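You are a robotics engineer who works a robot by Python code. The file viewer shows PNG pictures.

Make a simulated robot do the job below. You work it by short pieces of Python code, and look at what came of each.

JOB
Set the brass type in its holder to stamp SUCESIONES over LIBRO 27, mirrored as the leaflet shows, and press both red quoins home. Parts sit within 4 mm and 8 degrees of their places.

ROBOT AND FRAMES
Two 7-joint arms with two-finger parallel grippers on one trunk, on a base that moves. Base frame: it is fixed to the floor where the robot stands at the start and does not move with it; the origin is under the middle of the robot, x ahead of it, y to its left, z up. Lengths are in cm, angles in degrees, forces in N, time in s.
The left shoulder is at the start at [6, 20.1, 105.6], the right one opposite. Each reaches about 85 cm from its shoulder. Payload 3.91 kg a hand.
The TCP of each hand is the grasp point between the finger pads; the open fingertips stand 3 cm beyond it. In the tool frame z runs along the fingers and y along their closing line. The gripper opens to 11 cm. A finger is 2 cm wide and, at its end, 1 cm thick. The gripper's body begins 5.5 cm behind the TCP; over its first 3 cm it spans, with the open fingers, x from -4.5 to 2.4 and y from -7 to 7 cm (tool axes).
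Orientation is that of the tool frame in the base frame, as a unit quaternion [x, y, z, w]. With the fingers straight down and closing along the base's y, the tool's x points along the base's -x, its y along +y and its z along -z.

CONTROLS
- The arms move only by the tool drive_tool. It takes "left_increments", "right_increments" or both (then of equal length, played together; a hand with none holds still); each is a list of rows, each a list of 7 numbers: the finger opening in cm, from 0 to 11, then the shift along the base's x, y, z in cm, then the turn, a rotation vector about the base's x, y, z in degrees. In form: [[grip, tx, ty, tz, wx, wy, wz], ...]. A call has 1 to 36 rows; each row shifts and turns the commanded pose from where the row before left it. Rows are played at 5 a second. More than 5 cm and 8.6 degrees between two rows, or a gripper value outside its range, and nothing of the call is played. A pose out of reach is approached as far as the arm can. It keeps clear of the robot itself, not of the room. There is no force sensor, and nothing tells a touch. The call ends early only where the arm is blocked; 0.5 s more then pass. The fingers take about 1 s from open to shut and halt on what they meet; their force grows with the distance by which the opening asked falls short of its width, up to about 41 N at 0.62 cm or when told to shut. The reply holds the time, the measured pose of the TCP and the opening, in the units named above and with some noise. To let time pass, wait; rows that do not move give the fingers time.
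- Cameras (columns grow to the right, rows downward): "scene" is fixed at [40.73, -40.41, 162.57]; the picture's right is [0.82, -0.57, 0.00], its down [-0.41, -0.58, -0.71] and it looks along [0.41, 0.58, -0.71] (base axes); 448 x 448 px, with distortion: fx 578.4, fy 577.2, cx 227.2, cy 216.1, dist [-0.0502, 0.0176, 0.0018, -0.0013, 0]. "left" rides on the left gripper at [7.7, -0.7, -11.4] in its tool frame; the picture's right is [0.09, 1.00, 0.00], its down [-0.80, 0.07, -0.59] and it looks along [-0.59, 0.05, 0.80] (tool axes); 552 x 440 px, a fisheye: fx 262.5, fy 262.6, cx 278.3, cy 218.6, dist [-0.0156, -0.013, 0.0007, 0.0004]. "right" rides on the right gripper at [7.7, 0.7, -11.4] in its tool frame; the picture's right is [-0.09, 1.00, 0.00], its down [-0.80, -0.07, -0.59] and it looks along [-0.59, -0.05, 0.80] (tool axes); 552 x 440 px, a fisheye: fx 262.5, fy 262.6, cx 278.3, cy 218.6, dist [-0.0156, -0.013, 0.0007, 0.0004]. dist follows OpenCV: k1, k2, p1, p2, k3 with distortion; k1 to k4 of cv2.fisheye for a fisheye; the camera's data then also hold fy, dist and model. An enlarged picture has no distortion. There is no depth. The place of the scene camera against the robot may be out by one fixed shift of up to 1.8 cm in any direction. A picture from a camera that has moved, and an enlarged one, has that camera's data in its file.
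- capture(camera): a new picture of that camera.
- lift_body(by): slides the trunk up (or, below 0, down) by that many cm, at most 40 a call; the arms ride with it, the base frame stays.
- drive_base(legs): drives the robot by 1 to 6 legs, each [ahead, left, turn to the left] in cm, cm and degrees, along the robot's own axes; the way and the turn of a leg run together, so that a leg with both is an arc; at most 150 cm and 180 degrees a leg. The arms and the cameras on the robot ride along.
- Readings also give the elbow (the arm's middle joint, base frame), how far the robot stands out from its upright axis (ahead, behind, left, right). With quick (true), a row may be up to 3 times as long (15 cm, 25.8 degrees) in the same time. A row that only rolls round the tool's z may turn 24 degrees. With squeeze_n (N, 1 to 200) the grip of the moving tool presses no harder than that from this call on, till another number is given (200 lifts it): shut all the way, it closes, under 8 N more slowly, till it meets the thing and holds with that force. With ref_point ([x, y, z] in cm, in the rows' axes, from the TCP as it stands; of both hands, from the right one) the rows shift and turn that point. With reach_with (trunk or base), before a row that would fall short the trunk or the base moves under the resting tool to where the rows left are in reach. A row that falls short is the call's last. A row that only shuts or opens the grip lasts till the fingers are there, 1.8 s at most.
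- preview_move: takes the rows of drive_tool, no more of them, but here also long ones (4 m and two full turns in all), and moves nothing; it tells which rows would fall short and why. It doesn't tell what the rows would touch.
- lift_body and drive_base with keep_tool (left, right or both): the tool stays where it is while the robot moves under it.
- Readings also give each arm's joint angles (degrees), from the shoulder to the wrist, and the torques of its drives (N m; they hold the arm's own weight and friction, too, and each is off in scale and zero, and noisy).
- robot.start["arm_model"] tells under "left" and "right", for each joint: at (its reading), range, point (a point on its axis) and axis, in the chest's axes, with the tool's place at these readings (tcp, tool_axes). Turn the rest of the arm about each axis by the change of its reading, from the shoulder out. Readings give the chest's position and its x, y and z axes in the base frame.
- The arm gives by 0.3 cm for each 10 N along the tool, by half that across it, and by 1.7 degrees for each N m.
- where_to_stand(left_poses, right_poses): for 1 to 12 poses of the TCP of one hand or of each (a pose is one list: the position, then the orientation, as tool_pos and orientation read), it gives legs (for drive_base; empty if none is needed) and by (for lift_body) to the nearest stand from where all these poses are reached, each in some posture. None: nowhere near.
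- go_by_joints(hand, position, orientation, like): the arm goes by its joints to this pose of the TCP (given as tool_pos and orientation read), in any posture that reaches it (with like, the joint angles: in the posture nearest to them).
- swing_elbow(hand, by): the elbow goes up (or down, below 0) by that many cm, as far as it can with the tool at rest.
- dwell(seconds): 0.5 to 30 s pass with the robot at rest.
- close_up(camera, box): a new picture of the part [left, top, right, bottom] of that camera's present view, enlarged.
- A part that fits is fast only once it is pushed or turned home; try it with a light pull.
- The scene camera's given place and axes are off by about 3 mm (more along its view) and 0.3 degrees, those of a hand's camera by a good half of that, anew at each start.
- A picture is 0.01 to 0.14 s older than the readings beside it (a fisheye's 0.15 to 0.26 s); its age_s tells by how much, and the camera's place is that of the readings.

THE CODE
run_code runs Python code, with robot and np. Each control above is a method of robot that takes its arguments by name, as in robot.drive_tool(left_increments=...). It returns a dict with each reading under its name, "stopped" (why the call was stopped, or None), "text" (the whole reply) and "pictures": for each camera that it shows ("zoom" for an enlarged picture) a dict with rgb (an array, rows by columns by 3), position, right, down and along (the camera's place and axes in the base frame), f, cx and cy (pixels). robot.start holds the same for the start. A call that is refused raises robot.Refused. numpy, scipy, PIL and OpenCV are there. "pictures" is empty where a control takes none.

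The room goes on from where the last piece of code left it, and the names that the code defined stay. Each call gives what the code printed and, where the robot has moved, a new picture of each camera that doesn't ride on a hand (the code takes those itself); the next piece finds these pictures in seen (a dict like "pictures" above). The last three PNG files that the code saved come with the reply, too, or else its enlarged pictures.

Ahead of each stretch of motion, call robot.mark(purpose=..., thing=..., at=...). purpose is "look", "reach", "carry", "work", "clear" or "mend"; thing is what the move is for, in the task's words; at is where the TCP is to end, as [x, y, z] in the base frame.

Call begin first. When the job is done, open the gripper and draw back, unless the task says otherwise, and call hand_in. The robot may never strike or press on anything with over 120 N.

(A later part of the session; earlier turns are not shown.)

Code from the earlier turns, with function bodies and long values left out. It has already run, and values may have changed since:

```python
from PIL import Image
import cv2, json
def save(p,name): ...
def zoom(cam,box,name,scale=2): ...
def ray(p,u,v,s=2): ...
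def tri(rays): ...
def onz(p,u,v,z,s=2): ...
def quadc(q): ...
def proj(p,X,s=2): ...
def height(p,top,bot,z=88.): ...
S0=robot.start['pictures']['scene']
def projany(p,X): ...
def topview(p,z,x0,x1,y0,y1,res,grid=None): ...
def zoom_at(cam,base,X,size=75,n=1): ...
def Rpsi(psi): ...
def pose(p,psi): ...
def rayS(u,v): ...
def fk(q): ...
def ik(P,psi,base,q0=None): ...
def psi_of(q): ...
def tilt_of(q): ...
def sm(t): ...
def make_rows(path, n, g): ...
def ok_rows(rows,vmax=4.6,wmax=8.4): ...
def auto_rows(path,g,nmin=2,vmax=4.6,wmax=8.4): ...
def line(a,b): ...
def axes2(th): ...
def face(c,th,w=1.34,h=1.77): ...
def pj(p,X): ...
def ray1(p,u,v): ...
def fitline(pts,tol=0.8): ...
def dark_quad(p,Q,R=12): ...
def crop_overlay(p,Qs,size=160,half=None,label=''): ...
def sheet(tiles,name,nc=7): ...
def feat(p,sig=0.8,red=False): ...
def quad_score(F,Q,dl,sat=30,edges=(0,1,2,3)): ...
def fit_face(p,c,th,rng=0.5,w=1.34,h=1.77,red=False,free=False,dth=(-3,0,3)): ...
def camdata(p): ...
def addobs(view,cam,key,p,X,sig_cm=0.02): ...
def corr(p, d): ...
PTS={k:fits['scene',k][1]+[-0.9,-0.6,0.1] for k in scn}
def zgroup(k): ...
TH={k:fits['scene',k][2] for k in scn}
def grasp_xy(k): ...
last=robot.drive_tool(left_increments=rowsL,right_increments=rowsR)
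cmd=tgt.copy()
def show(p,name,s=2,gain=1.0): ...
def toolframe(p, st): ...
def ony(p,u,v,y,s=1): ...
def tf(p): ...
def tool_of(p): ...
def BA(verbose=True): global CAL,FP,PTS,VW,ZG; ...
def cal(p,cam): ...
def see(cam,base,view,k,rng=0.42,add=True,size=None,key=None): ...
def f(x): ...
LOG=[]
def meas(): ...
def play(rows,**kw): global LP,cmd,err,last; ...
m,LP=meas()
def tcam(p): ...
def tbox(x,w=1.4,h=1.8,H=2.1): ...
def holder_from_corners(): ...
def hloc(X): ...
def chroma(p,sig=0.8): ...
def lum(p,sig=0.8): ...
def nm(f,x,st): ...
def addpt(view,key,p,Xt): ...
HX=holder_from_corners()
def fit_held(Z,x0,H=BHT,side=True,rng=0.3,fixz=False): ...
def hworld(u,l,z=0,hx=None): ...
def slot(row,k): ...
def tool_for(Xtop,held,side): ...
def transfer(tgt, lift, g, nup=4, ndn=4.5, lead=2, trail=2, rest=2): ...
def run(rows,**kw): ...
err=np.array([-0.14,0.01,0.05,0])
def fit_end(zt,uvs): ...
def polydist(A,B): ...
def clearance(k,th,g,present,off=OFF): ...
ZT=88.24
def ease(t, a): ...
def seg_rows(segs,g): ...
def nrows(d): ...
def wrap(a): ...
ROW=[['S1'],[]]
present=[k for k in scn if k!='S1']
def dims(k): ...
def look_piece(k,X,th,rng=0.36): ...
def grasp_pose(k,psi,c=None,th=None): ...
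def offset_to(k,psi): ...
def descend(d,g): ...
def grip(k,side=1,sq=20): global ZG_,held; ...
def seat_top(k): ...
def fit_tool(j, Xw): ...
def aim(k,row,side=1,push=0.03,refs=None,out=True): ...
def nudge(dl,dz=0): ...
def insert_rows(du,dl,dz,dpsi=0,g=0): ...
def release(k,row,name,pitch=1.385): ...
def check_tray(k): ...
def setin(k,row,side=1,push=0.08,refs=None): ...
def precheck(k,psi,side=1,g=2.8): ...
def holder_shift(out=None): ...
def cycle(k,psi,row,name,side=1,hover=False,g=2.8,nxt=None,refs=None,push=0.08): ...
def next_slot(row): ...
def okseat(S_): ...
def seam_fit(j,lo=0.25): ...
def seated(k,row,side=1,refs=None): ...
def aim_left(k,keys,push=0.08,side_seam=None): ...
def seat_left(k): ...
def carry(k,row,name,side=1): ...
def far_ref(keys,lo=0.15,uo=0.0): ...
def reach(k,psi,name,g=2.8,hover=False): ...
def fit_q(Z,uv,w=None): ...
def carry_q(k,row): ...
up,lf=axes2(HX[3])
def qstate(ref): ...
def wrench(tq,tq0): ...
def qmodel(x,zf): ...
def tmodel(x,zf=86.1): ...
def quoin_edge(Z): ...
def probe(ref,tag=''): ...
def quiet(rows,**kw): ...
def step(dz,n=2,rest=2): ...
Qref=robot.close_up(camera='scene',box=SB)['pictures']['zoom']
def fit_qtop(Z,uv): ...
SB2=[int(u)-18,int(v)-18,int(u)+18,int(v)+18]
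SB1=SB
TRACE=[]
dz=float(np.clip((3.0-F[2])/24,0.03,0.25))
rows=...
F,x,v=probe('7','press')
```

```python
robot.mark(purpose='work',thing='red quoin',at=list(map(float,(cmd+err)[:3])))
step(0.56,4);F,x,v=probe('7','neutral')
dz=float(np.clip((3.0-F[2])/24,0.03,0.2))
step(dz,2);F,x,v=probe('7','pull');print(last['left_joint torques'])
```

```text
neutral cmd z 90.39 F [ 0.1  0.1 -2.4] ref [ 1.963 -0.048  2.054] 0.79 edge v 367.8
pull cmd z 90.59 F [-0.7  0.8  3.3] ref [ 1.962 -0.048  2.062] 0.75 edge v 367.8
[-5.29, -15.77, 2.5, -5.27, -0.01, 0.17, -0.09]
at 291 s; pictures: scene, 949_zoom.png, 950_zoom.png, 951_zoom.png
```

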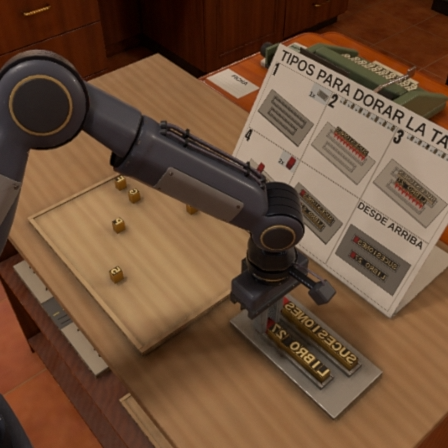

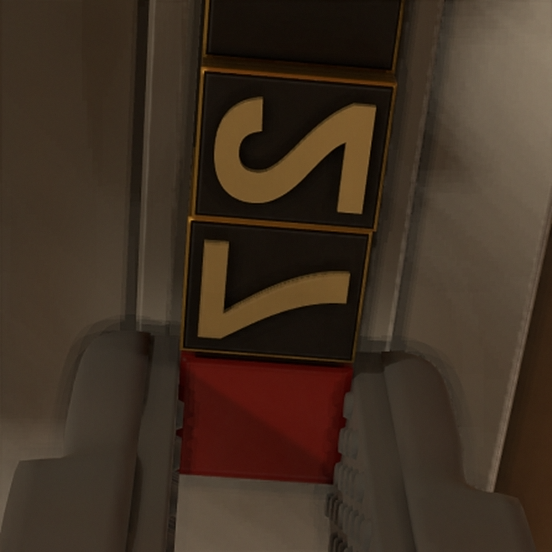

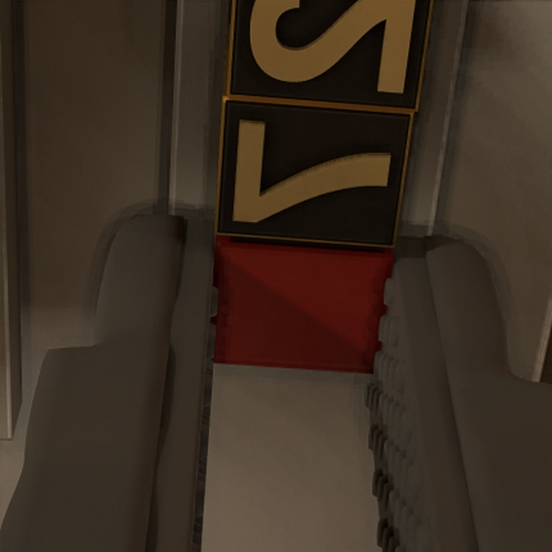

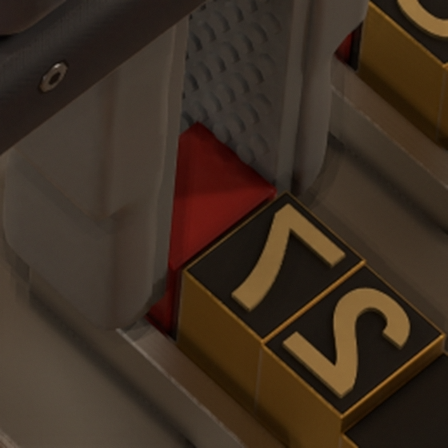

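```python
robot.mark(purpose='clear',thing='red quoin',at=[64.0,12.0,106.0])
step(-0.17,1,1);probe('7','rest');before=TRACE[-1][4]
play([[2.8,0,0,0,0,0,0]]);probe('7','open')
d=np.array([64.0,12.0,106.0])-(cmd+err)[:3]
rows=seg_rows([(0,10,[0,0,d[2],0]),(3,8,[d[0],d[1],0,0])],lambda i:2.8 if i<4 else min(11,2.8+(i-3)*1.4))
print(robot.preview_move(left_increments=rows)['text'])
play(rows)
after=robot.close_up(camera='scene',box=SB2)['pictures']['zoom'];q1=robot.close_up(camera='scene',box=SB1)['pictures']['zoom']
def redmask(p): im=p['rgb'].astype(float);return ((im[...,0]-1.9*im[...,1])>8).astype(np.uint8)*255
Image.fromarray(np.vstack([np.hstack([before['rgb'],after['rgb']]),np.hstack([Qref['rgb'],q1['rgb']])])).save('a.png')
HF=robot.close_up(camera='scene',box=[245,280,375,410])['pictures']['zoom'];show(HF,'b.png',gain=1.4)
holder_shift()
# top view and each block against its place
tv=np.zeros((420,1000,3),np.uint8);ppc=52
for box,(l0,l1) in(([255,280,329,354],(2.2,9.6)),([275,305,349,379],(-2.8,2.2)),([295,325,369,399],(-9.7,-2.8))):
    p=cal(robot.close_up(camera='scene',box=box)['pictures']['zoom'],'scene')
    U=(210-np.arange(420))/ppc;Lx=(500-np.arange(1000))/ppc
    X=HX[:3]+U[:,None,None]*up+Lx[None,:,None]*lf;X[...,2]=88.32
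    u,v=projany(p,X);im=cv2.remap(p['rgb'].astype(np.uint8),u.astype(np.float32),v.astype(np.float32),cv2.INTER_CUBIC)
    m=(Lx>=l0)&(Lx<l1);tv[:,m]=im[:,m]
Image.fromarray(np.vstack([tv,tv[:,::-1]])).save('c.png')
for r_,l0 in((0,-7.0),(1,-5.6)):
    for i,k in enumerate(ROW[r_]):
        X=hworld((1-2*r_)*HX[4]/2,l0+1.4*i-0.1);X[2]=88.32-(ZT-PTS[k][2])
        z=cal(zoom_at('scene',cal(S0,'scene'),X,74),'scene');c,t,s,w,h=fit_face(z,X,HX[3],0.12)
        print(k,(hloc(c)[:2]-[(1-2*r_)*HX[4]/2,l0+1.4*i]).round(2),round(t-HX[3],1),round(s,2),end=' | ')
    print()
for k in present: check_tray(k)
```

```text
rest cmd z 90.42 F [-0.3  0.5  0.9] ref [ 1.962 -0.049  2.064] 0.77 edge v 367.8
t 292.7 rows 1 stop None at [74.6  -1.93 90.37 96.65] err [-0.2   0.08 -0.05  0.21] tilt [-0.08 -0.09] gap 2.77 tq [-5.18, -13.99, 2.4, -4.57, 0.03, -0.03, -0.04]
open cmd z 90.42 F [-0.2 -0.2 -0.6] ref [ 1.99  -0.012  1.974] 0.76 edge v 369.5
every row is in reach
t 295.4 rows 11 stop None at [ 63.89  12.01 106.11  96.6 ] err [-0.31  0.08  0.06  0.16] tilt [-0.17  0.15] gap 11.02 tq [-2.84, -8.02, 2.06, -5.79, 0.02, 0.04, -0.07]
  plate corner shifts [([0.0, 0.03], 0.98), ([0.03, 0.01], 0.99), ([-0.01, -0.01], 1.0), ([0.05, 0.0], 0.97)]
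S1 [ 0.   -0.08] -0.1 0.59 | U [ 0.02 -0.09] 0.0 0.56 | C [ 0.   -0.09] -0.1 0.59 | E2 [ 0.02 -0.1 ] -0.1 0.57 | S3 [ 0.03 -0.1 ] -0.0 0.58 | I1 [ 0.03 -0.11] -0.0 0.59 | O2 [ 0.01 -0.12] -0.1 0.56 | N [ 0.   -0.11] -0.2 0.46 | E1 [ 0.05 -0.12] -0.2 0.54 | S2 [ 0.04 -0.08] -0.6 0.44 | 
L [ 0.03 -0.07] 0.1 0.56 | I2 [ 0.03 -0.08] 0.0 0.57 | B [ 0.03 -0.09] 0.1 0.55 | R [ 0.04 -0.09] -0.0 0.56 | O1 [-0.01 -0.11] 0.0 0.39 | _ [0.   0.04] 0.0 0.48 | 2 [-0.01 -0.11] 0.1 0.56 | 7 [ 0.04 -0.04] -0.3 0.45 | 
  scene check A [ 0.14 -0.73  0.  ] -15.7 0.25
  scene check F [ 0.14 -0.    0.  ] -0.2 0.01
  scene check G [0.17 0.06 0.  ] -4.4 0.02
  scene check P [-0.01 -0.01  0.  ] 0.5 0.33
  scene check D [ 0.01 -0.02  0.  ] 0.9 0.34
  scene check 5 [-0.01 -0.01  0.  ] -0.5 0.81
at 295 s; pictures: scene, a.png, b.png, c.png
```

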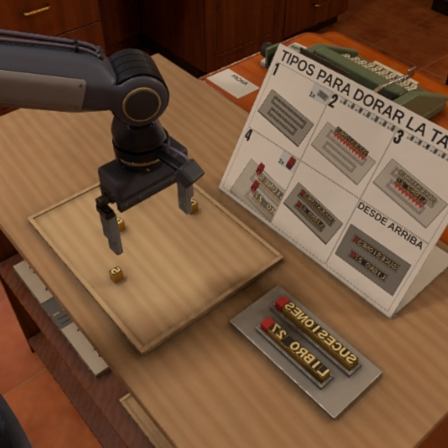

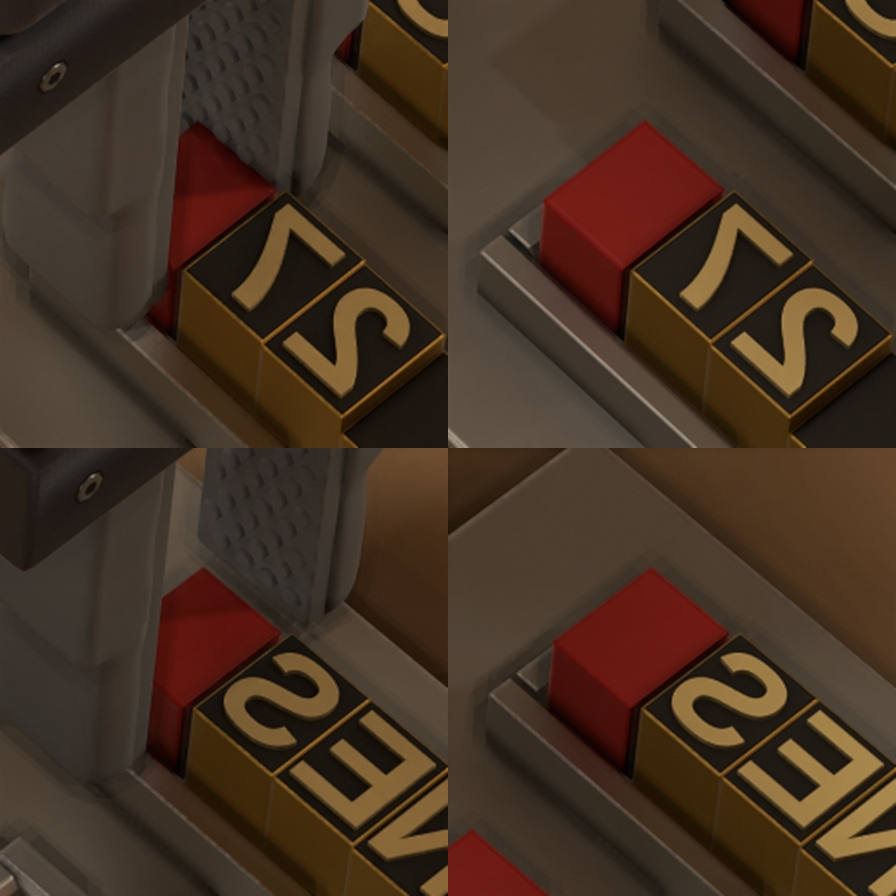

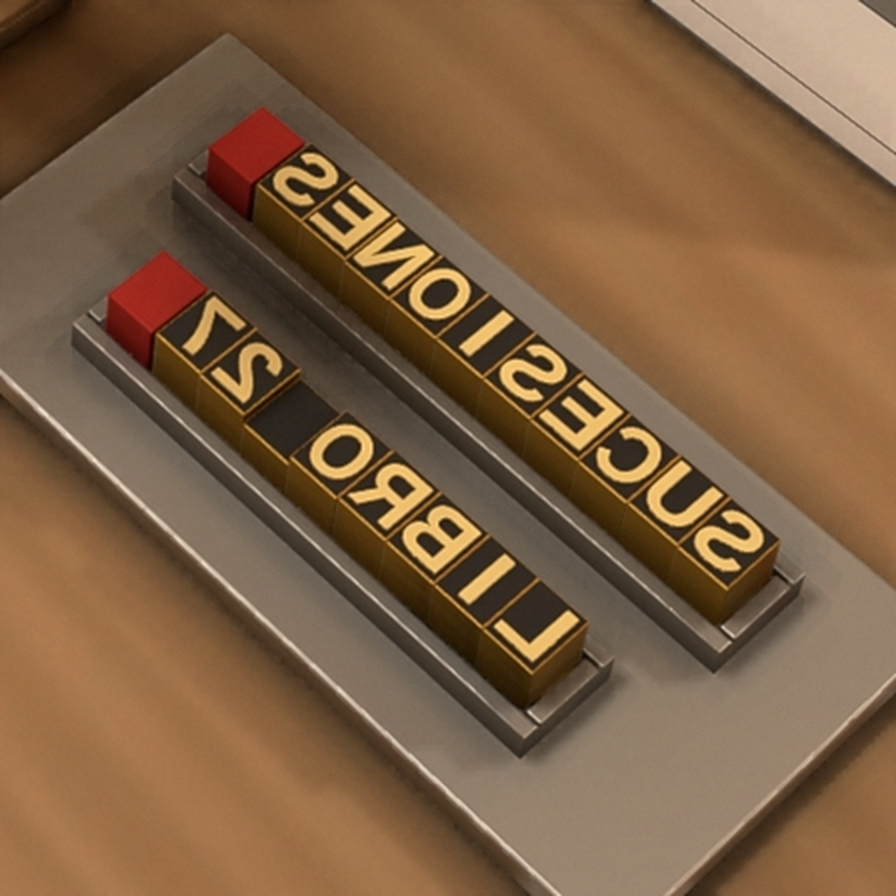

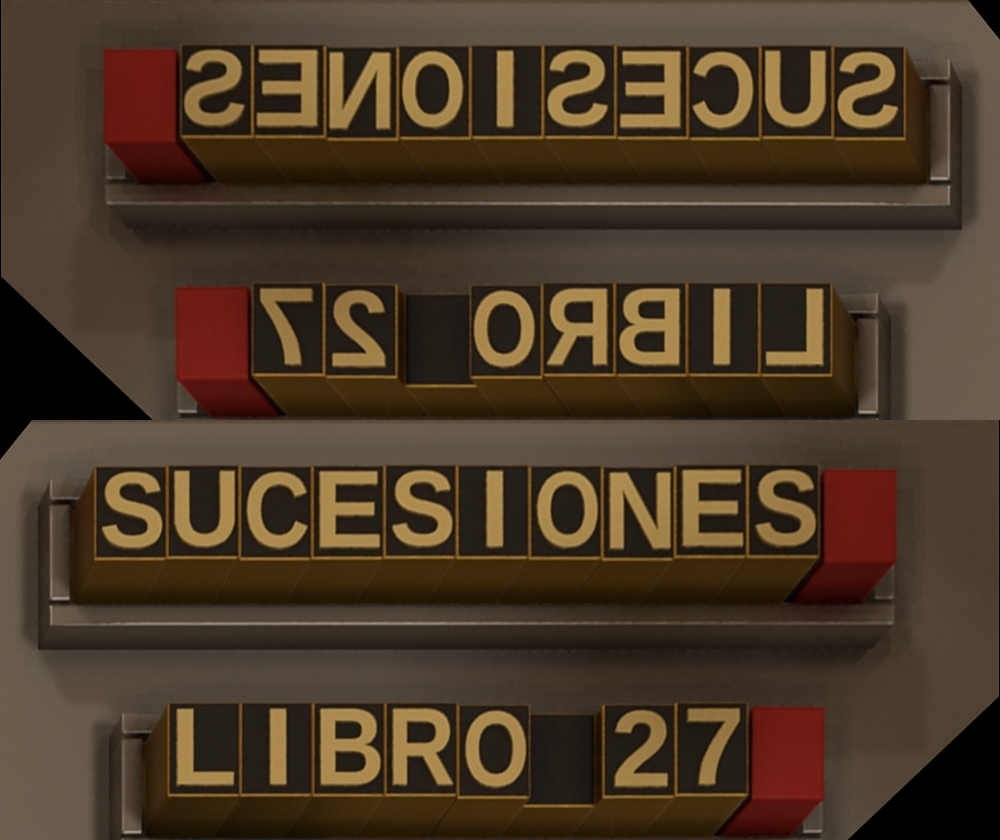

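```python
tl=[]
for j in present:
    c,t,s,tile=look_piece(j,PTS[j],TH[j],0.42);print(j,(c-PTS[j]).round(2),round(t-TH[j],1),round(s,2));tl.append(tile)
sheet(tl,'a.png',3);save(LP,'b.png')
```

```text
A [-0.05  0.53  0.  ] -4.6 0.01
F [0.07 0.4  0.  ] -2.8 0.01
G [0.28 0.1  0.  ] -1.1 0.03
P [-0.01  0.11  0.  ] -0.5 0.75
D [ 0.16 -0.36  0.  ] -5.7 0.01
5 [-0.03  0.04  0.  ] -0.4 0.78
at 295 s; pictures: a.png, b.png
```

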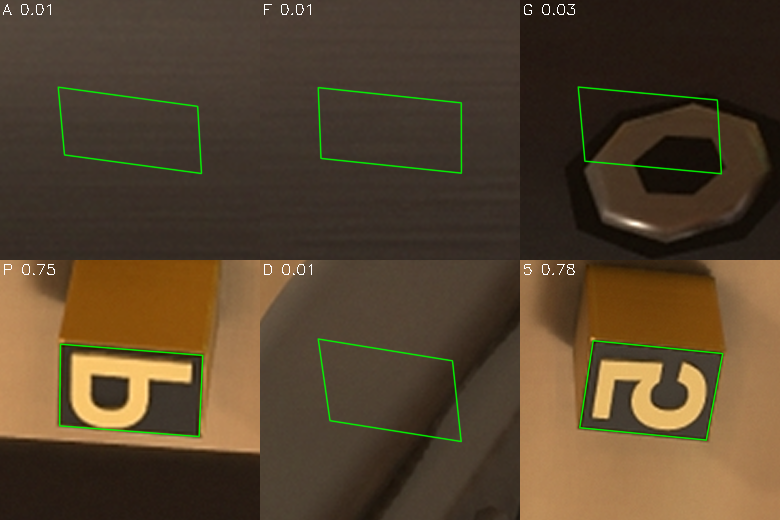

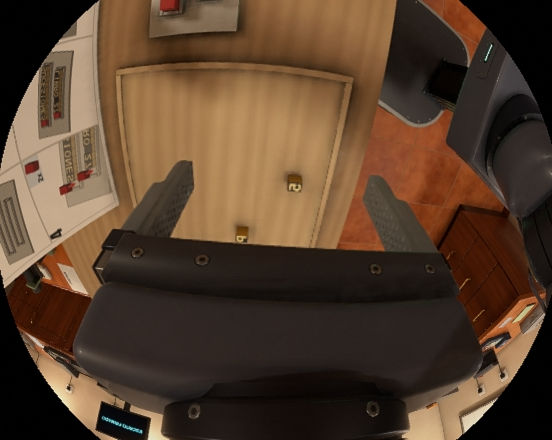

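Request:
hand_in()

```text
Handed in.
```

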